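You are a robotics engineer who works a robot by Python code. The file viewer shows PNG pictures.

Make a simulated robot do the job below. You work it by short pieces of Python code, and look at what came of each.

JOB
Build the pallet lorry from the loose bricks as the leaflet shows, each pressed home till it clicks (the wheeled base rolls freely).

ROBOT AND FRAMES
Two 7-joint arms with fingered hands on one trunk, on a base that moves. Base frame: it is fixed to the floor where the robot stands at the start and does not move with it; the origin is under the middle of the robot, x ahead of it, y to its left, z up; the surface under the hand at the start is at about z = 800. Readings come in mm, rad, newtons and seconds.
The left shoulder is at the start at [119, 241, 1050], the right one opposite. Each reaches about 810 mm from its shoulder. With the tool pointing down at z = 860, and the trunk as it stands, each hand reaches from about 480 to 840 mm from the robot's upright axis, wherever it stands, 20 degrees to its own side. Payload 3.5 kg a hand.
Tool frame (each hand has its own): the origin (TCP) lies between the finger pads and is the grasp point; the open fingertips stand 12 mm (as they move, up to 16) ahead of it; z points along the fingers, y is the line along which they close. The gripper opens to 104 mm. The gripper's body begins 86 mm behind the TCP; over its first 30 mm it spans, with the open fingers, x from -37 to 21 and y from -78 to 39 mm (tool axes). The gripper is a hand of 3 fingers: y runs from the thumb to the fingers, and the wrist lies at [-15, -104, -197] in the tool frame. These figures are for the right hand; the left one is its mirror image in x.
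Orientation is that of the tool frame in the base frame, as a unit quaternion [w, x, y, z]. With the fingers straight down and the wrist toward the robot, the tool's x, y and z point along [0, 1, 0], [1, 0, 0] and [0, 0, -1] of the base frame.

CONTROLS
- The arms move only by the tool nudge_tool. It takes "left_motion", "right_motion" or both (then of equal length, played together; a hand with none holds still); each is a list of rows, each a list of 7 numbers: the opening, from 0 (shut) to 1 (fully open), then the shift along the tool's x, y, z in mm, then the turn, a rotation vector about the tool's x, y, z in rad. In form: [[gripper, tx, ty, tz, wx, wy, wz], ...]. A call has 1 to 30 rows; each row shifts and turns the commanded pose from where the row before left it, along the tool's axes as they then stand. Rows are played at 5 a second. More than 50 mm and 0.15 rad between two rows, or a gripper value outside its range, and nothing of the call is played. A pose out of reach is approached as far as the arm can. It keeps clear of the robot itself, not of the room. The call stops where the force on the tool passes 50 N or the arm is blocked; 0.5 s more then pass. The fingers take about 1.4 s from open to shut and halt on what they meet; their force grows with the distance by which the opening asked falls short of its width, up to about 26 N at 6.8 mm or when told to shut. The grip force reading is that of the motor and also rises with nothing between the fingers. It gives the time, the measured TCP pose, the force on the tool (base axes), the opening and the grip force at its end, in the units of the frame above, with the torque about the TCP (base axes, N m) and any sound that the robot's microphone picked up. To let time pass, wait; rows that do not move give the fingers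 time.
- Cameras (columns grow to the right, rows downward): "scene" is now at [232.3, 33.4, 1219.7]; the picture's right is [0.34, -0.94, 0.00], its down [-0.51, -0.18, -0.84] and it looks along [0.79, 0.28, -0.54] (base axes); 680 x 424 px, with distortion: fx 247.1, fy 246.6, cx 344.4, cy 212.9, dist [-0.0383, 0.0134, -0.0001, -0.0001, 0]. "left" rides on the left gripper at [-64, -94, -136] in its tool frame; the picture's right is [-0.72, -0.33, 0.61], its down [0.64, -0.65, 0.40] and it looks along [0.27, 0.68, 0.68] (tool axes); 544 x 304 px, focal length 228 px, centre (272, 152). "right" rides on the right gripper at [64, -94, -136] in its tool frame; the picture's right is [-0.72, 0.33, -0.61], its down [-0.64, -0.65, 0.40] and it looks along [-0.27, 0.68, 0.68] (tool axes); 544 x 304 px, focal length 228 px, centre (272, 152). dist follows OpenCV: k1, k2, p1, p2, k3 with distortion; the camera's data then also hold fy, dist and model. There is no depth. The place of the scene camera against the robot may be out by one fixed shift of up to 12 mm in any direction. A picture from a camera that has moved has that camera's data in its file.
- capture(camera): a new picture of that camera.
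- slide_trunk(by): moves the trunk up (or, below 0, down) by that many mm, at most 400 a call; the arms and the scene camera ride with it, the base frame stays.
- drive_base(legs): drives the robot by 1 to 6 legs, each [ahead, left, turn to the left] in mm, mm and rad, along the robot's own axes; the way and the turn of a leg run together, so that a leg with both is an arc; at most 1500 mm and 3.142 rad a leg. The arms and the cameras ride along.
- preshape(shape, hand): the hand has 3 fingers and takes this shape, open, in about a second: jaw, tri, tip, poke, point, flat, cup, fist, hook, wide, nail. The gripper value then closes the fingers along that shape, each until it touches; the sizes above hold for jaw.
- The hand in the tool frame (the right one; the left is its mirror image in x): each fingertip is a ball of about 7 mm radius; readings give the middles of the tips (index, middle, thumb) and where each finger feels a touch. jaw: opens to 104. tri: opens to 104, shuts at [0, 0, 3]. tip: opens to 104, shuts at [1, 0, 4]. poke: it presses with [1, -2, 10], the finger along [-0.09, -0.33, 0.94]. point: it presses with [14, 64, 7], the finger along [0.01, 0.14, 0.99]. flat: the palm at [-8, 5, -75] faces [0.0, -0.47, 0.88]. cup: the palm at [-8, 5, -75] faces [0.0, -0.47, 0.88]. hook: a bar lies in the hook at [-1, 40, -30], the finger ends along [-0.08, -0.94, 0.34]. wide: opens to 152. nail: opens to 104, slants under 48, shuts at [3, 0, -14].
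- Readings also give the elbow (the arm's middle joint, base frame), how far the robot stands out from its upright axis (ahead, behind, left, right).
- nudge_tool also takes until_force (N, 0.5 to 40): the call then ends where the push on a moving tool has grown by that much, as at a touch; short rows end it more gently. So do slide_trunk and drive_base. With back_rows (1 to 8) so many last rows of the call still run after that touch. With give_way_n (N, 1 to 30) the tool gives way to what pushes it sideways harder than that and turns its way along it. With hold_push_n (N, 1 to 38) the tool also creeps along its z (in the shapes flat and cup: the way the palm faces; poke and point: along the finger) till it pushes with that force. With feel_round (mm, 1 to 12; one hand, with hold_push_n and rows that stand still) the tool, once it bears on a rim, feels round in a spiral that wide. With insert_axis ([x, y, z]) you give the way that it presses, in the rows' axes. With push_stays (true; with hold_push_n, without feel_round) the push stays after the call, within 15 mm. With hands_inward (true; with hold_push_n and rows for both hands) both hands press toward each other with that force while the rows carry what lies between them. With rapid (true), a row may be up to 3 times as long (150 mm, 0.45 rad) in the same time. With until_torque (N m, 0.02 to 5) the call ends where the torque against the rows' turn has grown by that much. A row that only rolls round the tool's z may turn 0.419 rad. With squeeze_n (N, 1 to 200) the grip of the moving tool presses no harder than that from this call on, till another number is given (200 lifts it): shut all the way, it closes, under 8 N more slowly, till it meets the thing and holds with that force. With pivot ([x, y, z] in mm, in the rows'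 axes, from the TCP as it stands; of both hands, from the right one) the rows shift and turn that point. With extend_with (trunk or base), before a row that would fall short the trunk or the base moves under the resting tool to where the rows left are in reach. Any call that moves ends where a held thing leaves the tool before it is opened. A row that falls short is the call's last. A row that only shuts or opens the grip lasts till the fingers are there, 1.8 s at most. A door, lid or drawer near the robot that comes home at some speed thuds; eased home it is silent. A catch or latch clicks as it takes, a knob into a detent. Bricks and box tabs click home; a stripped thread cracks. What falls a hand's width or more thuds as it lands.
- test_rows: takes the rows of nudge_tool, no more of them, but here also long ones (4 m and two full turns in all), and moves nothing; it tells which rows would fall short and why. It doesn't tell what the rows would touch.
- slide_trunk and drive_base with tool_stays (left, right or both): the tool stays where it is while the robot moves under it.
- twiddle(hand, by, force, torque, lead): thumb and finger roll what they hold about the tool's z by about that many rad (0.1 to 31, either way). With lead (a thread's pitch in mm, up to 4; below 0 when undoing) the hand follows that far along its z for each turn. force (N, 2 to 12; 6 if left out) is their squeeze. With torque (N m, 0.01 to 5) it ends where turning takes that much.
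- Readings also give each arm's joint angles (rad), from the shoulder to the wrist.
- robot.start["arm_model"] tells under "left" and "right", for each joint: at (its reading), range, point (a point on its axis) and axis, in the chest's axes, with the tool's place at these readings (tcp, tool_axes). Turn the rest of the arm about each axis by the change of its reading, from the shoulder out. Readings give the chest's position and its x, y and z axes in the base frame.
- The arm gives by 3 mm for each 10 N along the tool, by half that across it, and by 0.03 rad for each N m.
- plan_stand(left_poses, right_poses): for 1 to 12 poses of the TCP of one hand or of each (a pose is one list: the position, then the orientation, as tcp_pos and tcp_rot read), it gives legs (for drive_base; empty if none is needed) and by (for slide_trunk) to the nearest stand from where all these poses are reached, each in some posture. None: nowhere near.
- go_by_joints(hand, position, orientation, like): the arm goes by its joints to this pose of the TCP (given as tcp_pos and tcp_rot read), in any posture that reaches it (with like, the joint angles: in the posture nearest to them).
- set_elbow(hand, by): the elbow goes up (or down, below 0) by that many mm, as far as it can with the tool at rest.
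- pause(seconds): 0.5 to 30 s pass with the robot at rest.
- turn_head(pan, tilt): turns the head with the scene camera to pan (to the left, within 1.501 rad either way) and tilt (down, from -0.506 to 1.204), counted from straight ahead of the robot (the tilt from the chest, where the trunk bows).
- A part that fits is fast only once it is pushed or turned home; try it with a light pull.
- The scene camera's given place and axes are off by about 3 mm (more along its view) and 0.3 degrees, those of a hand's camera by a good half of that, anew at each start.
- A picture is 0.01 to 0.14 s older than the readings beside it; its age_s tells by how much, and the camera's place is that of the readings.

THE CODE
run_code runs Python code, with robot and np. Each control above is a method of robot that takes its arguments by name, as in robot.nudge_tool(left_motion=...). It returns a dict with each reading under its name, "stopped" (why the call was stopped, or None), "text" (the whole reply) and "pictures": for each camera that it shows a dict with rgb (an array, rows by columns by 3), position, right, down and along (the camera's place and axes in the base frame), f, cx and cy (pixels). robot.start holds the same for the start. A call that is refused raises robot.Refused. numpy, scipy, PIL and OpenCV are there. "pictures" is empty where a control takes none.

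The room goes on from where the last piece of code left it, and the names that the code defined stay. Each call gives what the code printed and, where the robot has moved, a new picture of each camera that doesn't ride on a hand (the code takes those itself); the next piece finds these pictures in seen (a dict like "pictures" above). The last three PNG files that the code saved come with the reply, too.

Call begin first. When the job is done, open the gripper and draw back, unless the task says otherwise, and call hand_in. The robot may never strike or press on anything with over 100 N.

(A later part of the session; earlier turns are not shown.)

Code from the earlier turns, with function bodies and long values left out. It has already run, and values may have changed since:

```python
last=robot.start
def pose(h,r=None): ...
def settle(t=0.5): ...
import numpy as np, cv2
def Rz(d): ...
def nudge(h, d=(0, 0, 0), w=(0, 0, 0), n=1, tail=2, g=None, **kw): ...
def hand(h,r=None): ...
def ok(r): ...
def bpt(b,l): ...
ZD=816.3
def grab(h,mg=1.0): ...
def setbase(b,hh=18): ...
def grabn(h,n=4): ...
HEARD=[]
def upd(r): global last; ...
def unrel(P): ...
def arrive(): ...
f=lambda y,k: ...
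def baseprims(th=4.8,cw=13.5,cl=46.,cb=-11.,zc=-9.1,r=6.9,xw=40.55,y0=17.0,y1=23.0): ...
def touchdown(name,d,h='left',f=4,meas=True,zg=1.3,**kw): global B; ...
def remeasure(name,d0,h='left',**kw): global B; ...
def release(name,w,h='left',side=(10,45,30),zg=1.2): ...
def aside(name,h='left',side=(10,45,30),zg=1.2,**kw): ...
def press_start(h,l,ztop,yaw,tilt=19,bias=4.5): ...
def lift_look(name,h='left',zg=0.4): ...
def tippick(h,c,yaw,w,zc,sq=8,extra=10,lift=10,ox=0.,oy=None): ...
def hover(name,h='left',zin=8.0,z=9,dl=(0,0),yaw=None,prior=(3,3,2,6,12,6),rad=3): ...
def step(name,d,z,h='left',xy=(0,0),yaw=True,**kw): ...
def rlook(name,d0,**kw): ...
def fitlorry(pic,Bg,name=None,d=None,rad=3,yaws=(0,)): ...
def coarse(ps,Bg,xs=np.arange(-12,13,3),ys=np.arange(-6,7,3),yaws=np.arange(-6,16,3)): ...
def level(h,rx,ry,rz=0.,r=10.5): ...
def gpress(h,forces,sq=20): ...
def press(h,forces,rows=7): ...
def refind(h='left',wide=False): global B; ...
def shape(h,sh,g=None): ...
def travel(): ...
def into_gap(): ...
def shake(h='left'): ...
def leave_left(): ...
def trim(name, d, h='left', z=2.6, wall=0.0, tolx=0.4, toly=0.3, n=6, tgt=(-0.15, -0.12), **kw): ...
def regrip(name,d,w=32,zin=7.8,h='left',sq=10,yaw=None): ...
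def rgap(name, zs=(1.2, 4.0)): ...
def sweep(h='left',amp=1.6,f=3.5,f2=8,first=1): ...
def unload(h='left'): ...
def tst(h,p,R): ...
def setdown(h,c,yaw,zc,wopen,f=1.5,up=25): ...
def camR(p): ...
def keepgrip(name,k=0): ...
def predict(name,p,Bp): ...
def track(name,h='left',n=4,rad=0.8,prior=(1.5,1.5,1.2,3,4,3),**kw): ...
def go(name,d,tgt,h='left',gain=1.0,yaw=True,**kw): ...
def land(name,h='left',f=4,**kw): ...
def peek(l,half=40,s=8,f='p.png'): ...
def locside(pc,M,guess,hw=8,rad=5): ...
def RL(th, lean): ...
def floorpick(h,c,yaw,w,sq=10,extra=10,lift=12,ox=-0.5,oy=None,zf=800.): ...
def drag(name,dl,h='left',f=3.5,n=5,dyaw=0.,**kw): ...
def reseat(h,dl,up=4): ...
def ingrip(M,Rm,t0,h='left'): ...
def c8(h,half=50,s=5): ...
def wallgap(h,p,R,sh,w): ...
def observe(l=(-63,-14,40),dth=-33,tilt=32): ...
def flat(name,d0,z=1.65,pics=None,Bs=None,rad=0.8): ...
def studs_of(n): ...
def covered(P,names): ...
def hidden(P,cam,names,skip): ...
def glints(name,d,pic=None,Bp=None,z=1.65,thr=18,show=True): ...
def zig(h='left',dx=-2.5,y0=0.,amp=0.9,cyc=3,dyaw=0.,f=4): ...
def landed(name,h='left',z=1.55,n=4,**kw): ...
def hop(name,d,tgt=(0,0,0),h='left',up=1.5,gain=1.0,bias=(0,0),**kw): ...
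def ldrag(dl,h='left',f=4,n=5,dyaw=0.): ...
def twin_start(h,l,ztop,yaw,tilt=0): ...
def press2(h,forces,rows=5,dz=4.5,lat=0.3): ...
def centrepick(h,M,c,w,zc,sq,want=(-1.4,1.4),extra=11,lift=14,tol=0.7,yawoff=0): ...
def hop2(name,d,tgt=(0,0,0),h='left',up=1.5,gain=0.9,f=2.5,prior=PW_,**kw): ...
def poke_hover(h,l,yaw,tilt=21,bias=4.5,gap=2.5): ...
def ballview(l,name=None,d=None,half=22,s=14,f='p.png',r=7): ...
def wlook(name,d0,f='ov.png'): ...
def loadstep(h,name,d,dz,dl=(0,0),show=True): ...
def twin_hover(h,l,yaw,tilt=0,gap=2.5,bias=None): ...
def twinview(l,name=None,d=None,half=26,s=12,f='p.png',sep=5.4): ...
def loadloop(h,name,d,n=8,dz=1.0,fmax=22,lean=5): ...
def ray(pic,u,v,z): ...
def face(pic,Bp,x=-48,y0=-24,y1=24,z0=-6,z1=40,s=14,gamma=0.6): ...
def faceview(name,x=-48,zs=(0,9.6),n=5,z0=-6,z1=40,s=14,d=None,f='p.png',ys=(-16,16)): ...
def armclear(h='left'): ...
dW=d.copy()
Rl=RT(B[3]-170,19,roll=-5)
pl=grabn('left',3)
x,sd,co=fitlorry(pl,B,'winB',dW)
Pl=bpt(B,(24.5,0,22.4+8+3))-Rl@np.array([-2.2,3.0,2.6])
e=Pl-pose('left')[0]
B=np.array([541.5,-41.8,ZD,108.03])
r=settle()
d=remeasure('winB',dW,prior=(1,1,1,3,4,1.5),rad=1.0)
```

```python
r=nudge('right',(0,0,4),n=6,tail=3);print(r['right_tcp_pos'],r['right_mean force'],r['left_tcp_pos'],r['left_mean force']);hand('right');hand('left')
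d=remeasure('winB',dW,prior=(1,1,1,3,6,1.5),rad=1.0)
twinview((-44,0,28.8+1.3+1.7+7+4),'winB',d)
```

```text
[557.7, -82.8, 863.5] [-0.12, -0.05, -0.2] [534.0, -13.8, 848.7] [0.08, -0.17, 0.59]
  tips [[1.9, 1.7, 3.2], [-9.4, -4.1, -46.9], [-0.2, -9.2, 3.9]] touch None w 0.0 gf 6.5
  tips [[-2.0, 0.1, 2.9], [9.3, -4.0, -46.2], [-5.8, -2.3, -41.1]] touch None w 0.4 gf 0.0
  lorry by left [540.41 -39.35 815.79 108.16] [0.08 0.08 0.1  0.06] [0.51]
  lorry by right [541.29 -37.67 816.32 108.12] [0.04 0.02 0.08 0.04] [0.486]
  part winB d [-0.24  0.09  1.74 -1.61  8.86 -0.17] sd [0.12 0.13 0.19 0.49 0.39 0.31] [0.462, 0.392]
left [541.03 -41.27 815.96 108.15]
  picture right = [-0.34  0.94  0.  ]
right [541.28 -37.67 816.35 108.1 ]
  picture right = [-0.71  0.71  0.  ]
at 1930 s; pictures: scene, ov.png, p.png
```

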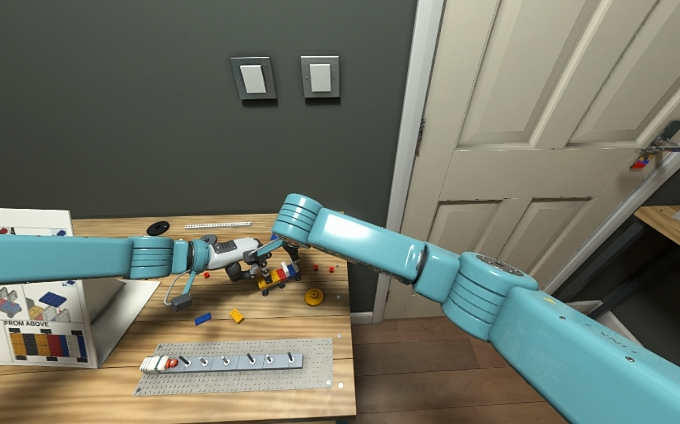

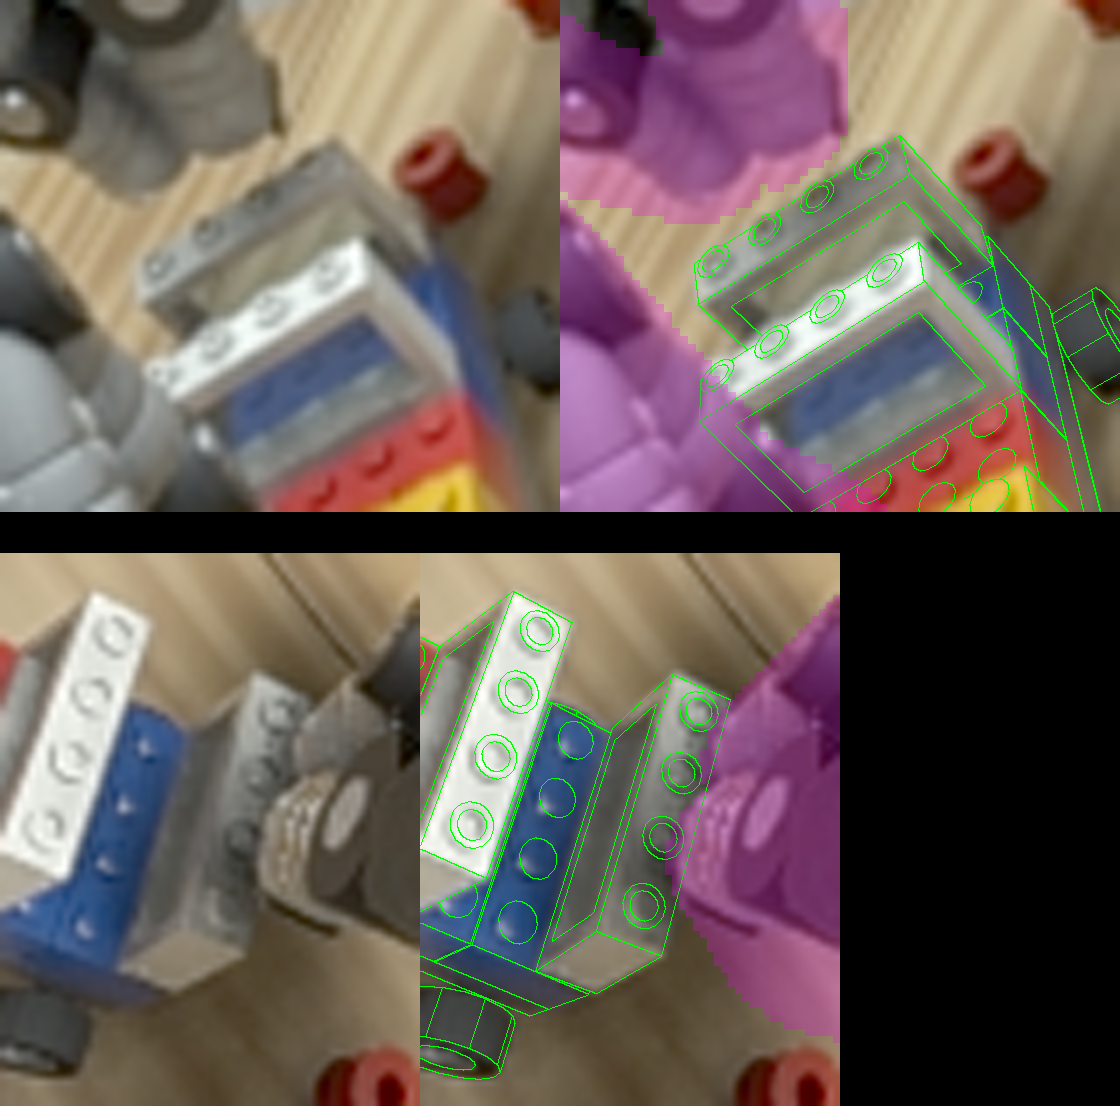

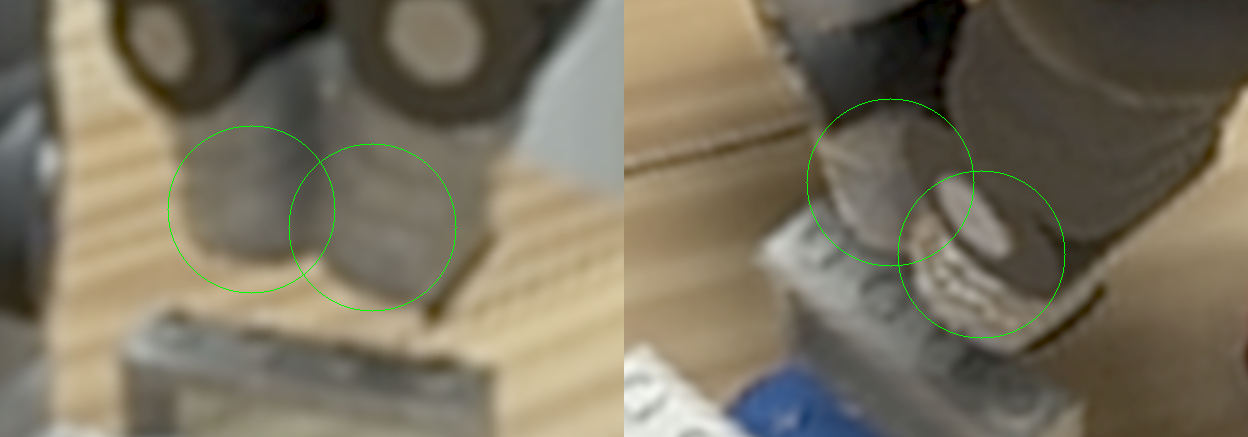

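```python
r=upd(robot.nudge_tool(left_motion=[[0,0,0,0,0,0,0]]*8,hold_push_n=4,push_stays=True));print(r['text'][:200]);print(r['left_tcp_pos'],r['left_mean force']);hand('left')
def rstep(dl,d,n=3,show=True,tail=3):
    n0=len(HEARD);t0=last['t'];r=nudge('right',Rz(B[3])@np.array(dl,float),n=n,tail=tail);RB=Rz(B[3]).T
    print('R',r['right_tcp_pos'],np.round(RB@np.array(r['right_mean force']),1),r['right_fingertips'][0],r['right_fingertips'][2],r.get('right_touch'),'gf',r['right_grip_force'],'| L',r['left_tcp_pos'],np.round(RB@np.array(r['left_mean force']),1),r['stopped'],'dt',round(r['t']-t0,1))
    d=remeasure('winB',d,h='left',prior=(1,1,1,3,5,1.5),rad=1.0,show=show)
    return d,RB@np.array(r['right_mean force']),len(HEARD)>n0
d,F,ck=rstep((0,-1.0,-3),d)
twinview((-41.5,0,28.8+1.3+1.7+7+1.5),'winB',d)
```

```text
t: 1934.1
left_tcp_pos: [532.2, -14.5, 848.5]
left_tcp_rot: [0.172, 0.958, 0.231, -0.001]
left_ft_force: [-0.8, -0.4, 3.8]
left_mean force: [0.03, 0.03, 3.76]
left_still pressing with: 4
left_wrist_to
[532.2, -14.5, 848.5] [0.03, 0.03, 3.76]
  tips [[-2.7, 2.4, 3.9], [9.3, -4.0, -46.2], [-5.8, -2.3, -41.1]] touch [[0.6, 4.1, 10.0], None, None] w 0.4 gf 0.1
R [556.0, -83.0, 860.3] [-0.2 -0.2  0.1] [1.9, 1.7, 3.2] [-1.0, -9.3, 4.5] None gf 6.2 | L [532.7, -14.2, 848.5] [-0.4 -0.   4. ] None dt 1.6
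  lorry by left [539.78 -39.81 815.57 108.13] [0.07 0.08 0.09 0.06] [0.505]
  lorry by right [539.77 -38.12 815.5  107.95] [0.05 0.02 0.1  0.05] [0.558]
  part winB d [-0.03  0.14  2.15 -2.54 10.79 -0.28] sd [0.13 0.15 0.24 0.57 0.38 0.35] [0.492, 0.453]
left [539.57 -39.89 815.91 108.05]
  picture right = [-0.35  0.94  0.  ]
right [539.66 -37.76 815.43 107.93]
  picture right = [-0.72  0.69  0.  ]
at 1942 s; pictures: scene, ov.png, p.png
```

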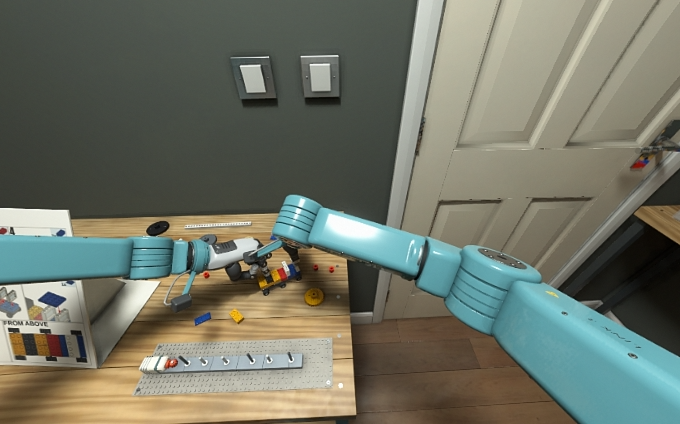

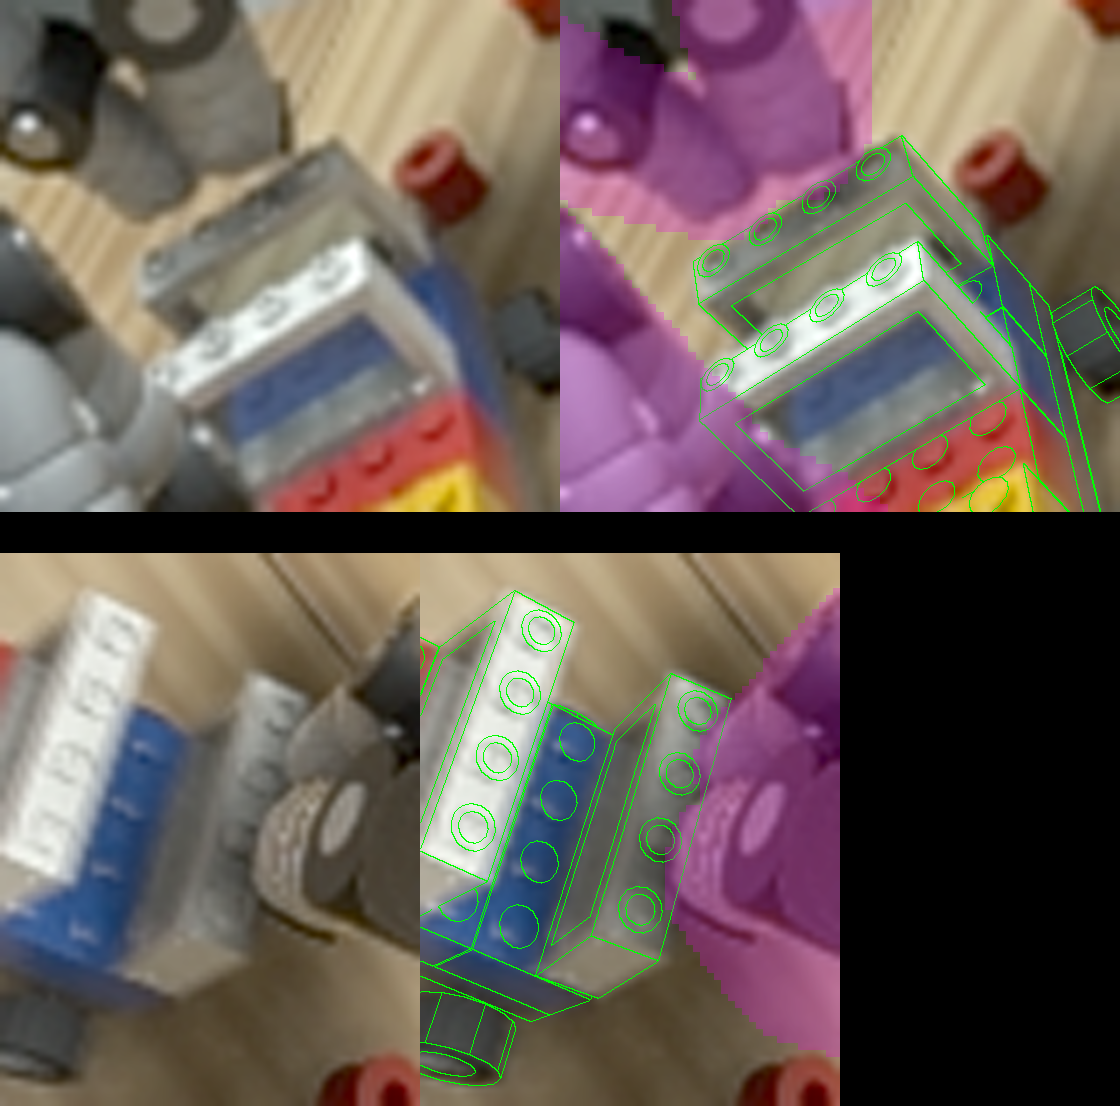

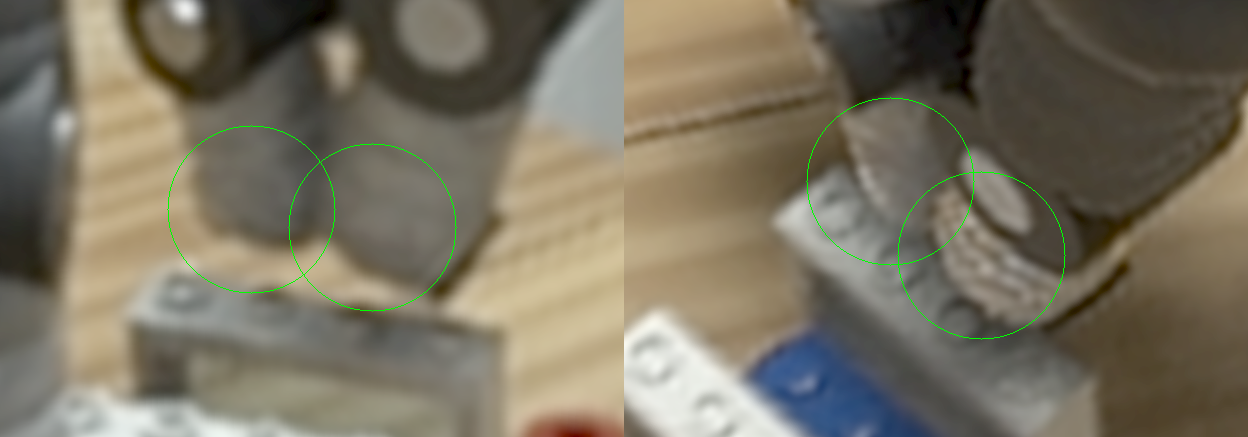

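```python
for i in range(5):
    r=settle(0.5);p=grab('right');x,sd,co=fitlorry(p,B+[0,2,0,0],'winB',d)
    print(r['t'],r['right_tcp_pos'],r['left_tcp_pos'],r['left_mean force'],r['chest position'],np.round(p['raw'],1),x,co)
```

```text
1944.2 [555.9, -83.3, 860.4] [533.6, -12.8, 848.0] [-1.96, -0.54, 3.89] [42.4, -92.8, 1163.2] [455.2 -30.1 996.3] [540.81 -41.46 815.42 107.94] [0.487]
1946.8 [555.9, -83.2, 860.4] [533.8, -12.7, 848.1] [-1.4, 0.0, 4.54] [42.5, -92.8, 1163.2] [455.2 -30.1 996.3] [540.79 -41.26 815.32 107.9 ] [0.486]
1949.4 [555.9, -83.2, 860.4] [533.8, -12.7, 848.0] [-1.23, -0.8, 4.26] [42.4, -92.8, 1163.2] [455.2 -30.1 996.3] [540.83 -41.46 815.37 107.89] [0.486]
1952.0 [555.9, -83.2, 860.4] [533.8, -12.7, 848.0] [-1.43, -0.21, 4.16] [42.4, -92.8, 1163.2] [455.2 -30.1 996.3] [540.84 -41.5  815.42 107.86] [0.488]
1954.6 [555.9, -83.2, 860.4] [533.8, -12.7, 848.0] [-1.42, -0.72, 4.12] [42.5, -92.8, 1163.2] [455.2 -30.1 996.3] [540.87 -41.49 815.4  107.86] [0.49]
at 1955 s; pictures: scene
```

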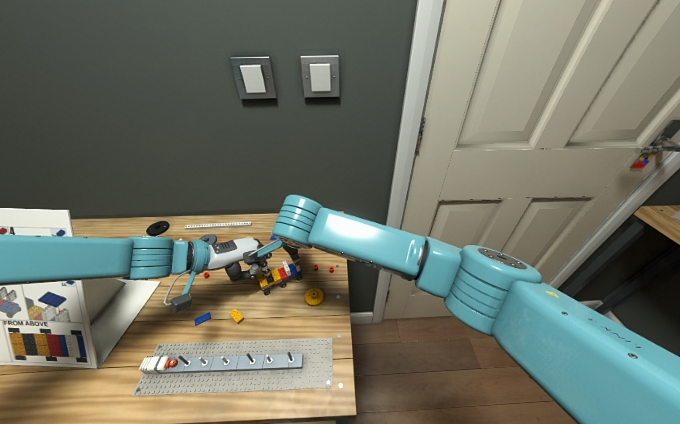

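```python
hand('left');hand('right')
d=remeasure('winB',d,h='left',prior=(1,1,1,3,5,1.5),rad=1.0)
ballview((24,0,22.4+1+7),'winB',d,half=24,s=12,f='q.png')
twinview((-41,0,28.8+1.3+1.7+7+1.5),'winB',d)
```

```text
tips [[-0.9, 2.7, 4.0], [9.3, -4.0, -46.2], [-5.8, -2.3, -41.1]] touch [[-0.5, 4.7, 10.2], None, None] w 0.4 gf 0.0
  tips [[2.0, 3.8, 4.3], [-9.8, -4.2, -46.9], [-0.6, -7.2, 3.8]] touch None w 0.0 gf 5.6
  lorry by left [542.34 -42.87 815.51 108.02] [0.07 0.09 0.1  0.06] [0.474]
  lorry by right [540.9  -41.41 815.29 107.84] [0.04 0.02 0.07 0.04] [0.488]
  part winB d [-0.38  0.12  1.71  1.17  5.67 -1.11] sd [0.14 0.14 0.25 0.38 0.36 0.29] [0.485, 0.333]
left [542.12 -42.6  815.82 107.99]
  picture right = [-0.48  0.88  0.  ]
right [540.87 -41.39 815.44 107.83]
  picture right = [-0.99  0.16  0.  ]
left [542.11 -42.6  815.87 107.99]
  picture right = [-0.34  0.94  0.  ]
right [540.93 -41.41 815.35 107.81]
  picture right = [-0.71  0.71  0.  ]
at 1967 s; pictures: ov.png, q.png, p.png
```

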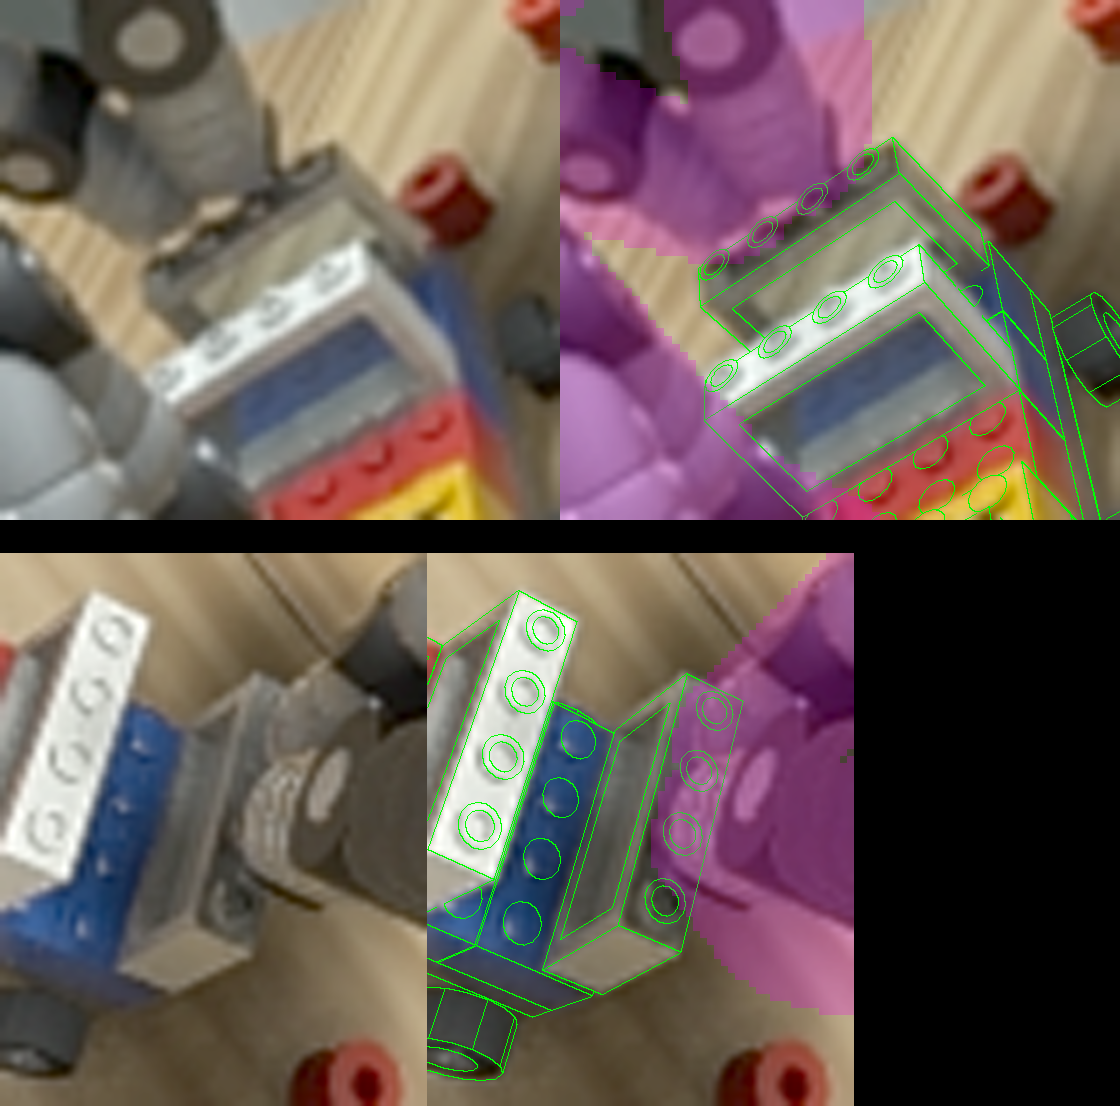

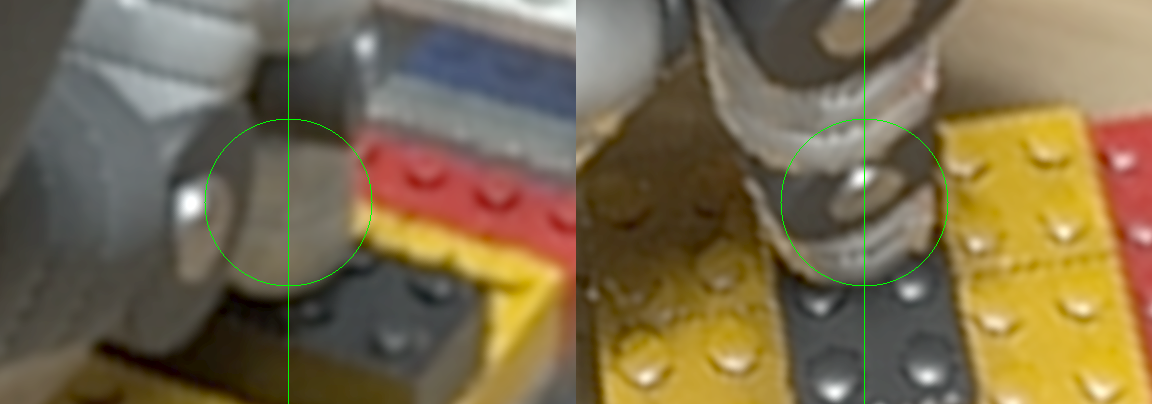

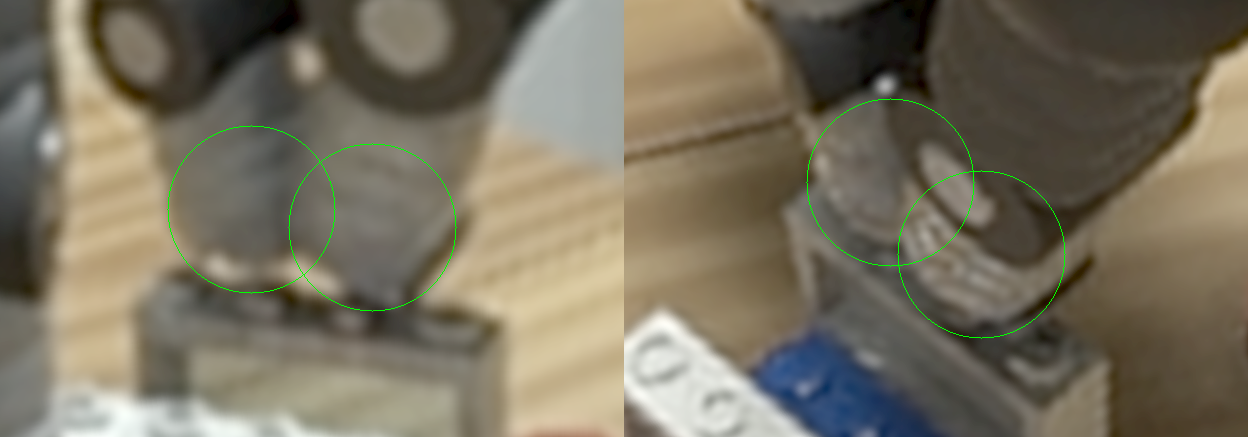

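```python
d,F,ck=rstep((-0.8,0,-1.2),d)
print(d)
if F[2]<3 and abs(d[4])<10 and not ck:
    d,F,ck=rstep((-0.12*d[4],0,-1.0),d)
```

```text
R [557.5, -84.2, 860.4] [-0.3 -0.1  0.8] [0.9, 3.8, 4.3] [-1.6, -5.8, 3.5] None gf 5.9 | L [533.9, -12.7, 848.0] [-0.3  1.6  3.9] None dt 16.0
  lorry by left [542.21 -42.77 815.94 107.94] [0.08 0.1  0.11 0.06] [0.471]
  lorry by right [541.41 -41.73 815.44 107.88] [0.04 0.02 0.07 0.04] [0.503]
  part winB d [-0.39 -0.09  1.36  1.12  3.2  -1.09] sd [0.13 0.14 0.25 0.4  0.44 0.32] [0.483, 0.358]
[-0.39 -0.09  1.36  1.12  3.2  -1.09]
R [557.4, -83.9, 860.3] [ 0.2 -0.3  3.2] [0.9, 3.8, 4.3] [-1.6, -5.8, 3.5] None gf 5.7 | L [533.9, -12.6, 848.0] [-0.2  0.9  3.7] None dt 1.3
  lorry by left [542.07 -42.76 815.95 107.91] [0.08 0.09 0.1  0.06] [0.481]
  lorry by right [541.34 -41.31 815.4  107.85] [0.04 0.02 0.08 0.04] [0.497]
  part winB d [-0.32 -0.02  1.59  1.11  3.6  -1.24] sd [0.13 0.13 0.24 0.45 0.42 0.33] [0.502, 0.355]
at 1972 s; pictures: scene, ov.png
```

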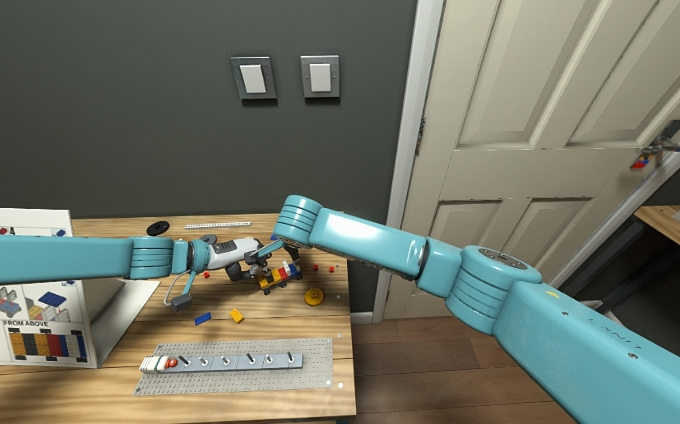

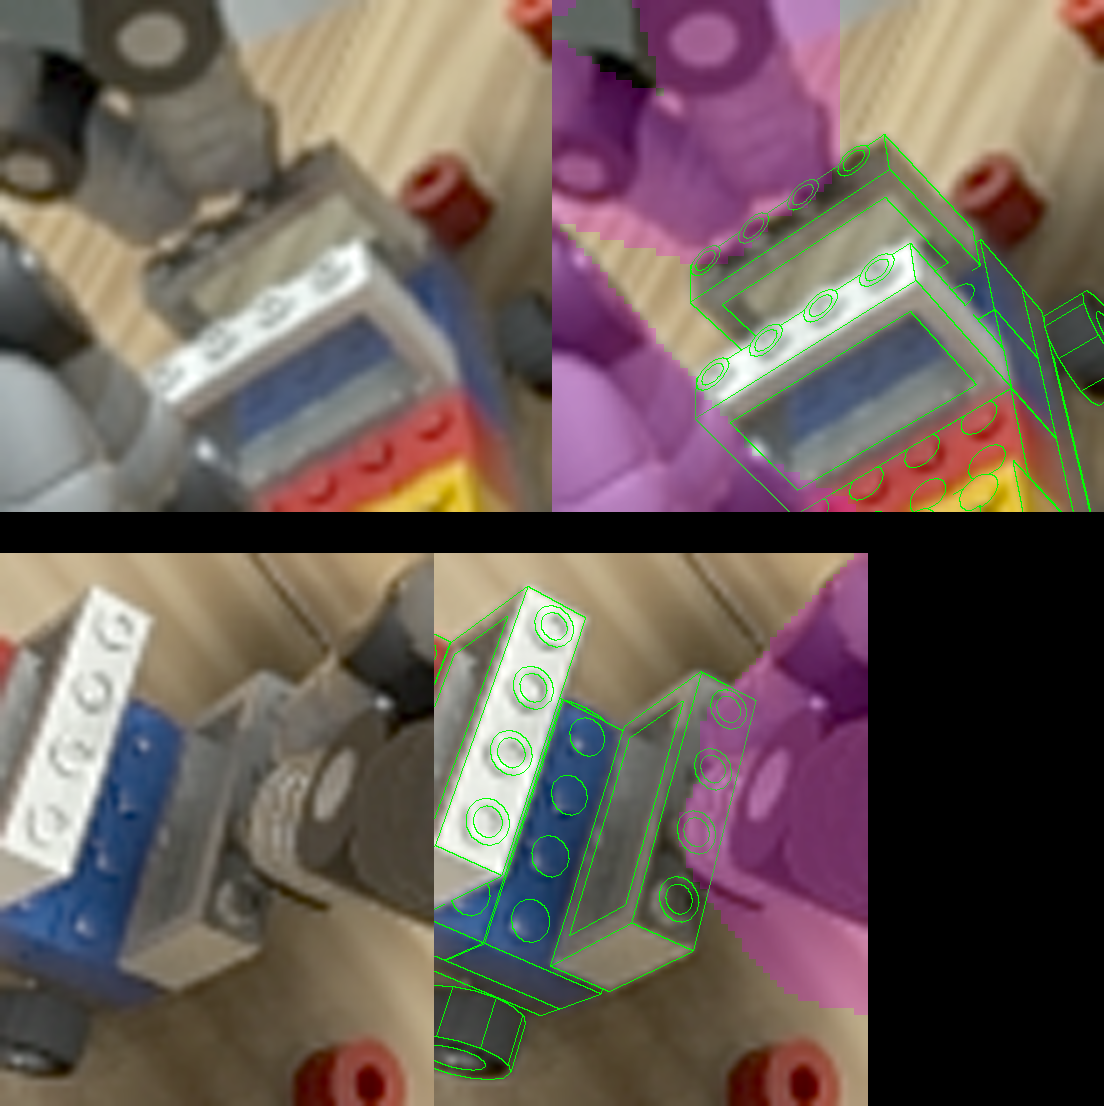

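```python
for i in range(4):
    d,F,ck=rstep((float(np.clip(-0.15*d[4],-0.6,0.6)),0,-0.8),d)
    if ck or abs(d[4])>7 or abs(d[0])>1.0 or abs(d[1])>1.0 or np.hypot(*F[:2])>max(2,0.3*F[2]) or last['left_mean force'][2]<2: break
print(ck)
```

```text
R [557.9, -84.0, 859.9] [-0.1  0.2  3.7] [0.9, 3.8, 4.3] [-1.6, -5.8, 3.5] None gf 6.5 | L [533.9, -12.6, 848.1] [-0.2  0.6  4. ] None dt 1.3
  lorry by left [542.19 -42.59 816.08 107.93] [0.08 0.08 0.09 0.05] [0.483]
  lorry by right [542.45 -40.86 815.32 107.83] [0.03 0.02 0.07 0.04] [0.491]
  part winB d [-0.34  0.06  1.62  2.45  2.51 -1.25] sd [0.15 0.15 0.29 0.43 0.41 0.32] [0.503, 0.364]
R [558.1, -84.9, 859.5] [ 0.1 -0.7  4.8] [0.9, 3.8, 4.3] [-1.6, -5.8, 3.5] None gf 6.4 | L [533.7, -12.7, 848.0] [ 0.3 -0.1  4.3] None dt 1.4
  lorry by left [541.71 -42.56 815.86 107.9 ] [0.08 0.09 0.1  0.06] [0.482]
  lorry by right [541.29 -40.68 815.75 107.83] [0.03 0.02 0.06 0.04] [0.492]
  part winB d [-0.44 -0.06  1.16  2.59  0.05 -1.4 ] sd [0.14 0.15 0.28 0.42 0.42 0.31] [0.494, 0.369]
R [558.2, -84.7, 859.3] [-0.1  0.7  6.7] [0.9, 3.8, 4.3] [-1.6, -5.8, 3.5] None gf 5.8 | L [533.5, -12.7, 848.0] [ 0.  -0.2  3.7] None dt 1.3
  lorry by left [542.46 -42.62 816.21 108.01] [0.08 0.09 0.1  0.06] [0.462]
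  lorry by right [541.41 -40.99 815.81 107.81] [0.04 0.02 0.07 0.03] [0.494]
  part winB d [-0.4   0.02  1.02  3.22  1.72 -1.54] sd [0.14 0.13 0.27 0.41 0.4  0.32] [0.489, 0.37]
R [558.3, -85.1, 859.2] [ 0.1 -0.6  6.5] [0.9, 3.8, 4.3] [-1.6, -5.8, 3.5] None gf 5.8 | L [533.5, -12.7, 848.0] [0.  0.2 3.5] None dt 1.3
  lorry by left [542.73 -43.12 815.94 107.97] [0.08 0.1  0.11 0.06] [0.47]
  lorry by right [541.54 -41.19 815.75 107.81] [0.04 0.02 0.08 0.04] [0.499]
  part winB d [-0.38  0.1   1.41  2.87  1.69 -1.38] sd [0.14 0.15 0.28 0.41 0.39 0.32] [0.483, 0.379]
False
at 1977 s; pictures: scene, ov.png
```

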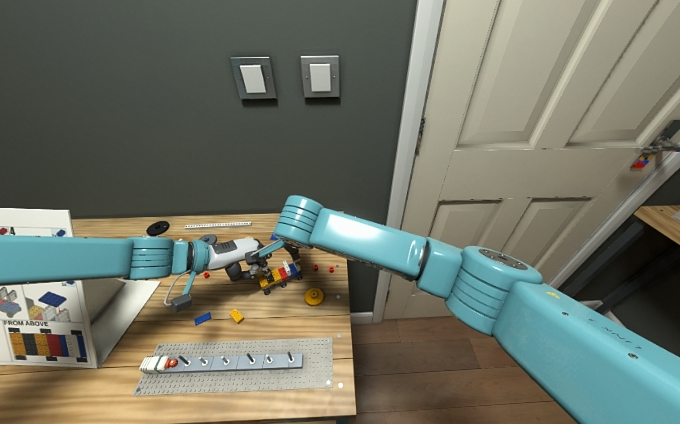

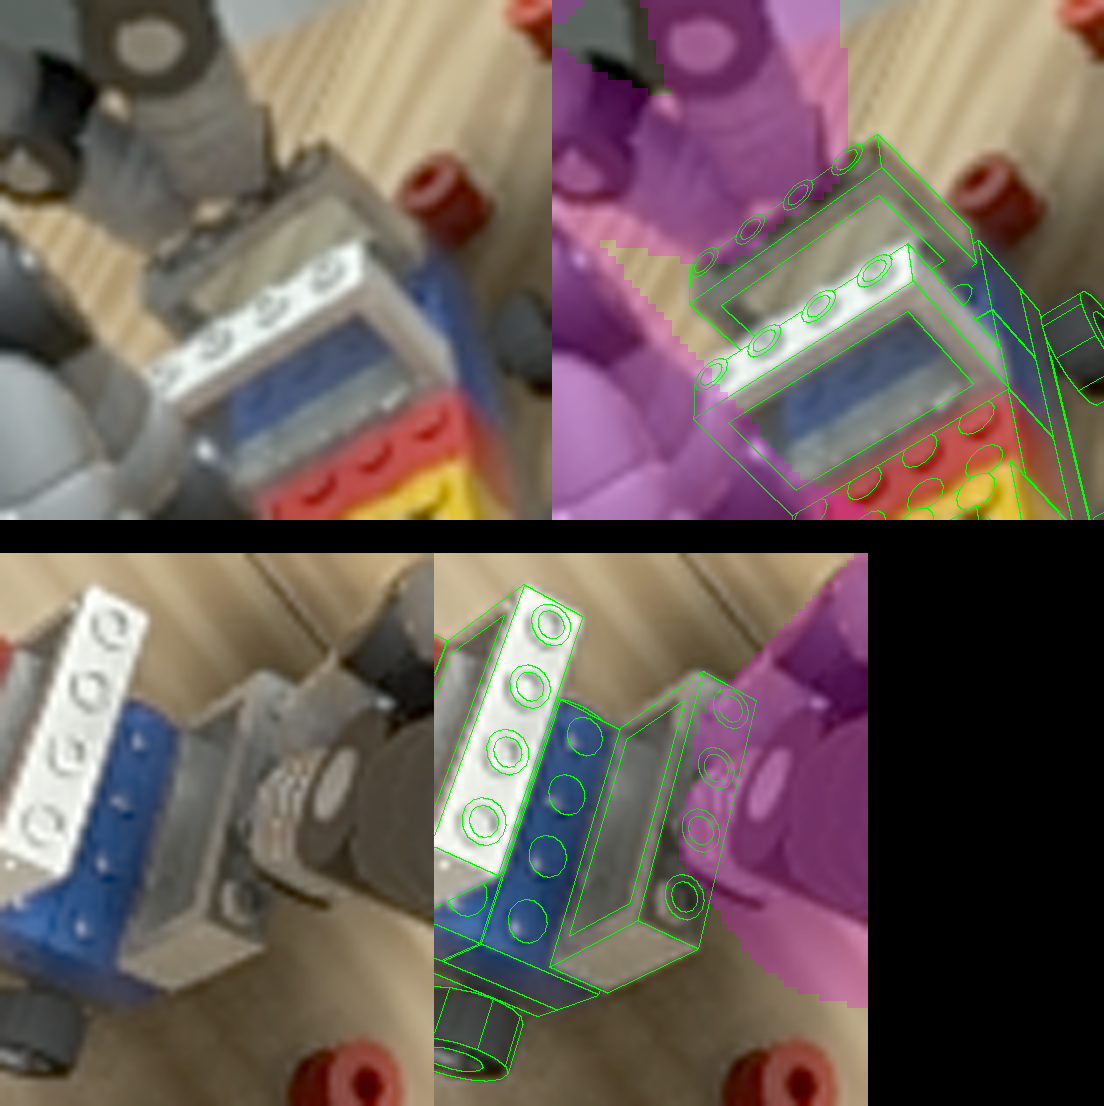

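```python
for i in range(5):
    d,F,ck=rstep((float(np.clip(-0.12*d[4],-0.5,0.5)),0,-1.0),d)
    if ck or abs(d[4])>7 or abs(d[0])>1.0 or abs(d[1])>1.0 or np.hypot(*F[:2])>max(2,0.3*F[2]) or last['left_mean force'][2]<2: break
print(ck)
```

```text
R [558.1, -85.0, 859.0] [-0.2  0.5  8.5] [0.9, 3.8, 4.3] [-1.6, -5.8, 3.5] None gf 6.4 | L [533.5, -12.5, 848.0] [0.4 0.1 3.7] None dt 1.3
  lorry by left [542.11 -42.3  816.37 107.99] [0.09 0.09 0.11 0.05] [0.463]
  lorry by right [542.25 -41.39 815.57 107.96] [0.04 0.02 0.07 0.04] [0.503]
  part winB d [-0.48  0.02  1.03  2.67  1.22 -1.06] sd [0.15 0.15 0.29 0.38 0.41 0.31] [0.491, 0.369]
R [557.8, -84.7, 858.3] [-0.2  1.3 10.4] [0.9, 3.8, 4.3] [-1.6, -5.8, 3.5] [[2.2, 3.6, 8.0], None, None] gf 6.1 | L [533.4, -12.4, 848.0] [ 0.2 -0.3  3.8] None dt 1.3
  lorry by left [542.31 -42.34 816.02 108.01] [0.07 0.08 0.09 0.06] [0.458]
  lorry by right [541.84 -41.12 815.19 107.93] [0.04 0.02 0.07 0.04] [0.491]
  part winB d [-0.78 -0.14  0.33  2.75  0.92 -1.32] sd [0.14 0.14 0.29 0.42 0.42 0.32] [0.477, 0.365]
R [557.9, -85.0, 858.3] [-0.3  0.8 11.4] [0.9, 3.8, 4.3] [-1.6, -5.8, 3.5] [[2.4, 3.7, 7.9], None, None] gf 6.2 | L [533.6, -12.8, 848.0] [0.6 0.2 4.2] None dt 1.3
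  lorry by left [542.36 -42.59 816.11 108.06] [0.08 0.08 0.09 0.05] [0.462]
  lorry by right [541.97 -41.38 815.15 107.99] [0.04 0.02 0.07 0.04] [0.493]
  part winB d [-0.76 -0.15  0.4   2.28  0.85 -1.27] sd [0.16 0.15 0.29 0.41 0.41 0.33] [0.479, 0.369]
R [558.0, -85.2, 858.2] [-0.1  1.  13.4] [2.3, 4.0, 3.5] [-1.6, -5.8, 3.5] [[2.4, 4.1, 8.9], None, None] gf 6.1 | L [533.5, -12.8, 848.0] [0.5 0.1 3.7] None dt 1.3
  lorry by left [542.18 -42.61 816.32 108.01] [0.08 0.09 0.11 0.05] [0.462]
  lorry by right [541.7  -41.29 815.52 107.93] [0.04 0.02 0.07 0.03] [0.492]
  part winB d [-0.74 -0.16  0.27  2.26  0.73 -1.05] sd [0.14 0.15 0.28 0.4  0.38 0.33] [0.486, 0.37]
R [558.2, -84.8, 858.2] [-0.8  2.1 13.4] [2.3, 4.0, 3.5] [-1.6, -5.8, 3.5] [[3.0, 4.0, 9.2], None, None] gf 5.9 | L [533.5, -12.7, 848.0] [1.1 0.5 3.7] None dt 1.3
  lorry by left [542.26 -42.37 816.19 108.08] [0.08 0.09 0.1  0.06] [0.462]
  lorry by right [541.58 -40.76 815.43 107.92] [0.04 0.02 0.07 0.03] [0.495]
  part winB d [-0.78 -0.14  0.28  2.18  1.24 -0.97] sd [0.13 0.16 0.27 0.4  0.42 0.33] [0.485, 0.367]
False
at 1984 s; pictures: scene, ov.png
```

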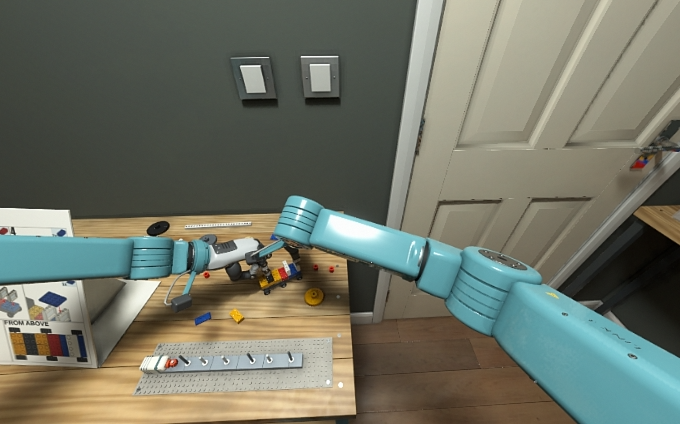

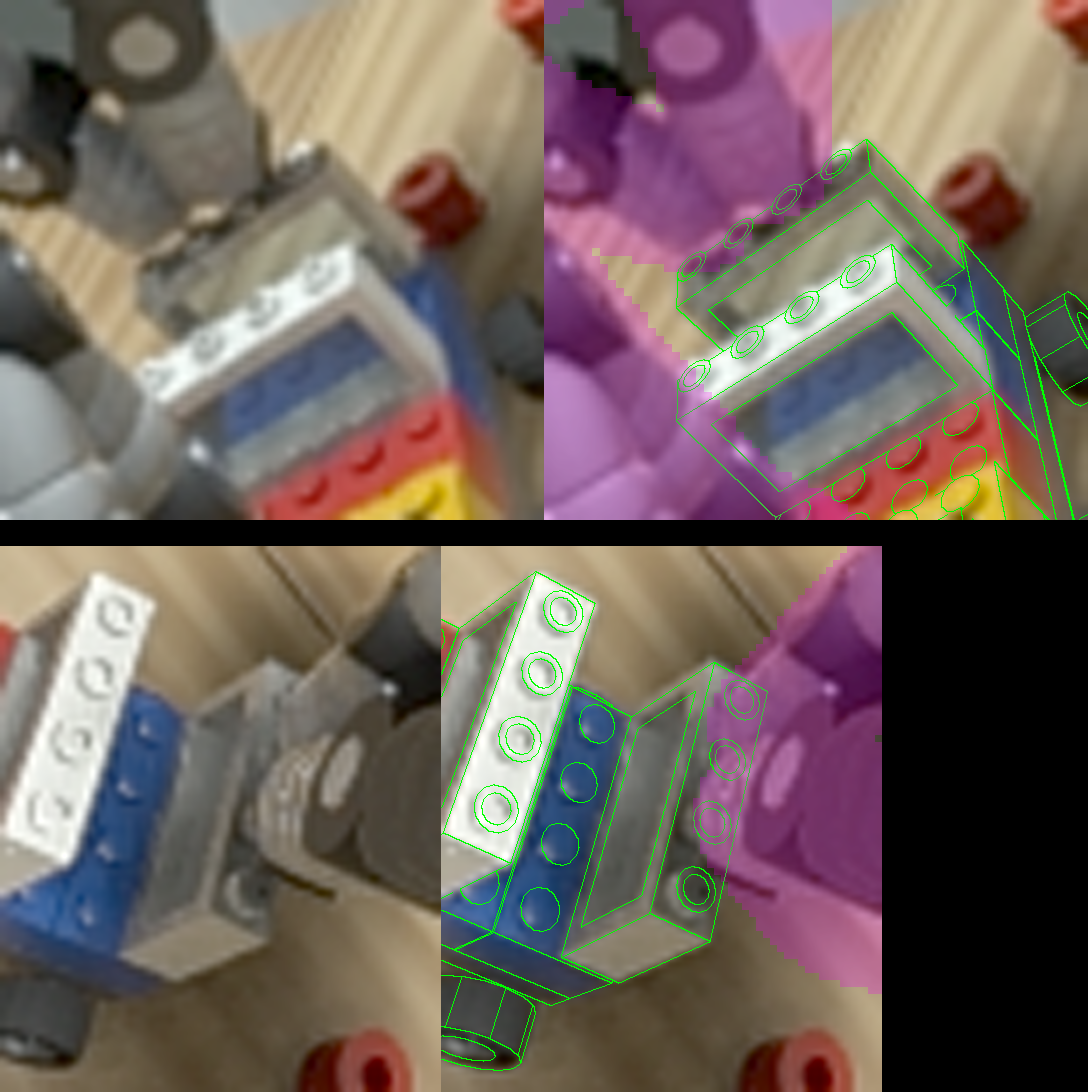

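```python
for i in range(5):
    d,F,ck=rstep((0,float(np.clip(0.2*F[1],-0.4,0.4)),-1.0),d)
    if ck or abs(d[4])>7 or abs(d[0])>1.4 or abs(d[1])>1.0 or np.hypot(*F[:2])>max(2,0.3*F[2]) or last['left_mean force'][2]<2: break
print(ck)
```

```text
R [557.9, -84.8, 858.1] [-1.5  0.7 16.1] [2.3, 4.0, 3.5] [-1.6, -5.8, 3.5] [[2.3, 5.4, 9.2], None, None] gf 5.8 | L [533.4, -12.5, 848.0] [1.3 0.2 3.5] None dt 1.7
  lorry by left [542.14 -42.15 816.25 108.11] [0.08 0.09 0.1  0.06] [0.463]
  lorry by right [541.16 -41.2  814.63 107.93] [0.04 0.02 0.07 0.04] [0.496]
  part winB d [-0.69 -0.11  0.21  1.64  1.24 -1.16] sd [0.14 0.16 0.27 0.43 0.42 0.34] [0.48, 0.374]
R [558.3, -85.0, 857.9] [-1.6  2.1 16.6] [2.2, 3.0, 4.6] [-1.3, -7.0, 4.3] [[2.6, 3.8, 8.8], None, None] gf 6.2 | L [533.2, -12.5, 848.0] [ 1.  -0.3  3.6] None dt 1.4
  lorry by left [542.33 -42.51 816.18 108.2 ] [0.09 0.1  0.11 0.06] [0.471]
  lorry by right [542.14 -41.07 815.17 107.97] [0.03 0.02 0.07 0.03] [0.492]
  part winB d [-0.74 -0.06  0.17  1.35  1.25 -1.2 ] sd [0.15 0.17 0.29 0.44 0.45 0.34] [0.484, 0.359]
R [558.1, -84.5, 857.9] [-0.5  1.1 17.8] [2.2, 3.0, 4.6] [-1.3, -7.0, 4.3] [[3.2, 3.4, 9.5], None, None] gf 5.9 | L [533.5, -12.4, 848.0] [ 0.5 -0.4  3.8] None dt 1.8
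  lorry by left [541.89 -41.82 816.24 108.12] [0.08 0.08 0.09 0.06] [0.477]
  lorry by right [542.22 -41.12 814.61 108.12] [0.03 0.02 0.07 0.04] [0.498]
  part winB d [-0.91 -0.14 -0.    0.86  1.75 -1.05] sd [0.15 0.16 0.3  0.43 0.43 0.35] [0.472, 0.363]
   !!! 1990.5 heard: click
R [558.9, -84.4, 858.1] [-1.7  1.2 19.3] [2.2, 3.0, 4.6] [-1.3, -7.0, 4.3] [[3.4, 4.4, 8.9], None, None] gf 6.0 | L [532.9, -13.2, 848.3] [ 1.3 -0.2  4.1] None dt 1.9
  lorry by left [542.07 -42.94 816.29 108.14] [0.08 0.09 0.1  0.06] [0.471]
  lorry by right [542.58 -41.21 814.89 108.21] [0.04 0.02 0.07 0.04] [0.497]
  part winB d [-0.64 -0.07  0.3  -0.18  1.76 -0.66] sd [0.13 0.14 0.27 0.45 0.45 0.33] [0.475, 0.364]
True
at 1991 s; pictures: scene, ov.png
```

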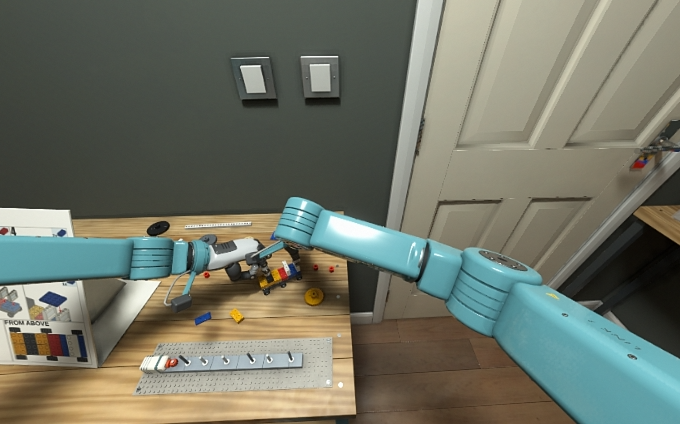

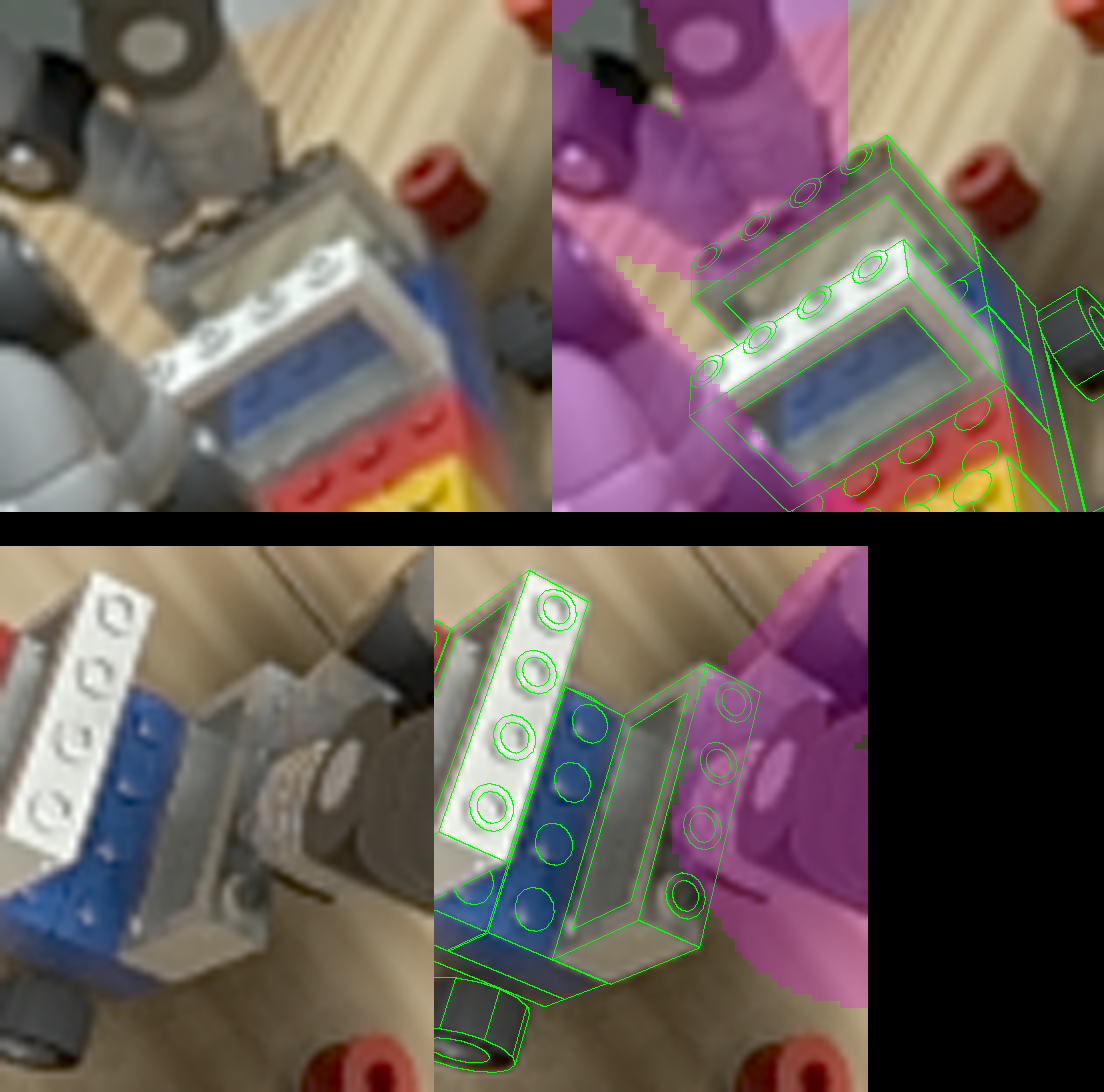

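```python
r=nudge('right',(0,0,14),n=10,tail=0);print(r['right_tcp_pos'],r['right_ft_force'],r['left_ft_force'],r['stopped'])
r=nudge('right',(0,0,8),n=2,tail=2)
r=nudge('left',(0,0,8),n=5,tail=0);print(r['left_tcp_pos'],r['left_ft_force'],r['stopped'])
r=nudge('left',(0,0,20),n=2,tail=2)
r=nudge('right',(0,-20,20),n=3,tail=3)
d=remeasure('winB',[0,0,0,0,0,0])
peek((-32,0,16),half=36,s=9,f='p.png')
```

```text
[557.0, -86.7, 861.3] [-0.5, 0.3, -0.1] [-1.1, -0.4, 3.8] None
[534.2, -13.1, 853.5] [0.5, 0.3, -0.5] None
  lorry by left [541.19 -42.02 815.48 108.2 ] [0.08 0.09 0.13 0.06] [0.473]
  lorry by right [541.69 -41.32 814.5  108.17] [0.04 0.02 0.08 0.04] [0.494]
  part winB d [-0.21  0.22  0.03  0.37  1.34 -0.1 ] sd [0.07 0.08 0.08 0.27 0.23 0.17] [0.339, 0.323]
at 2002 s; pictures: scene, ov.png, p.png
```

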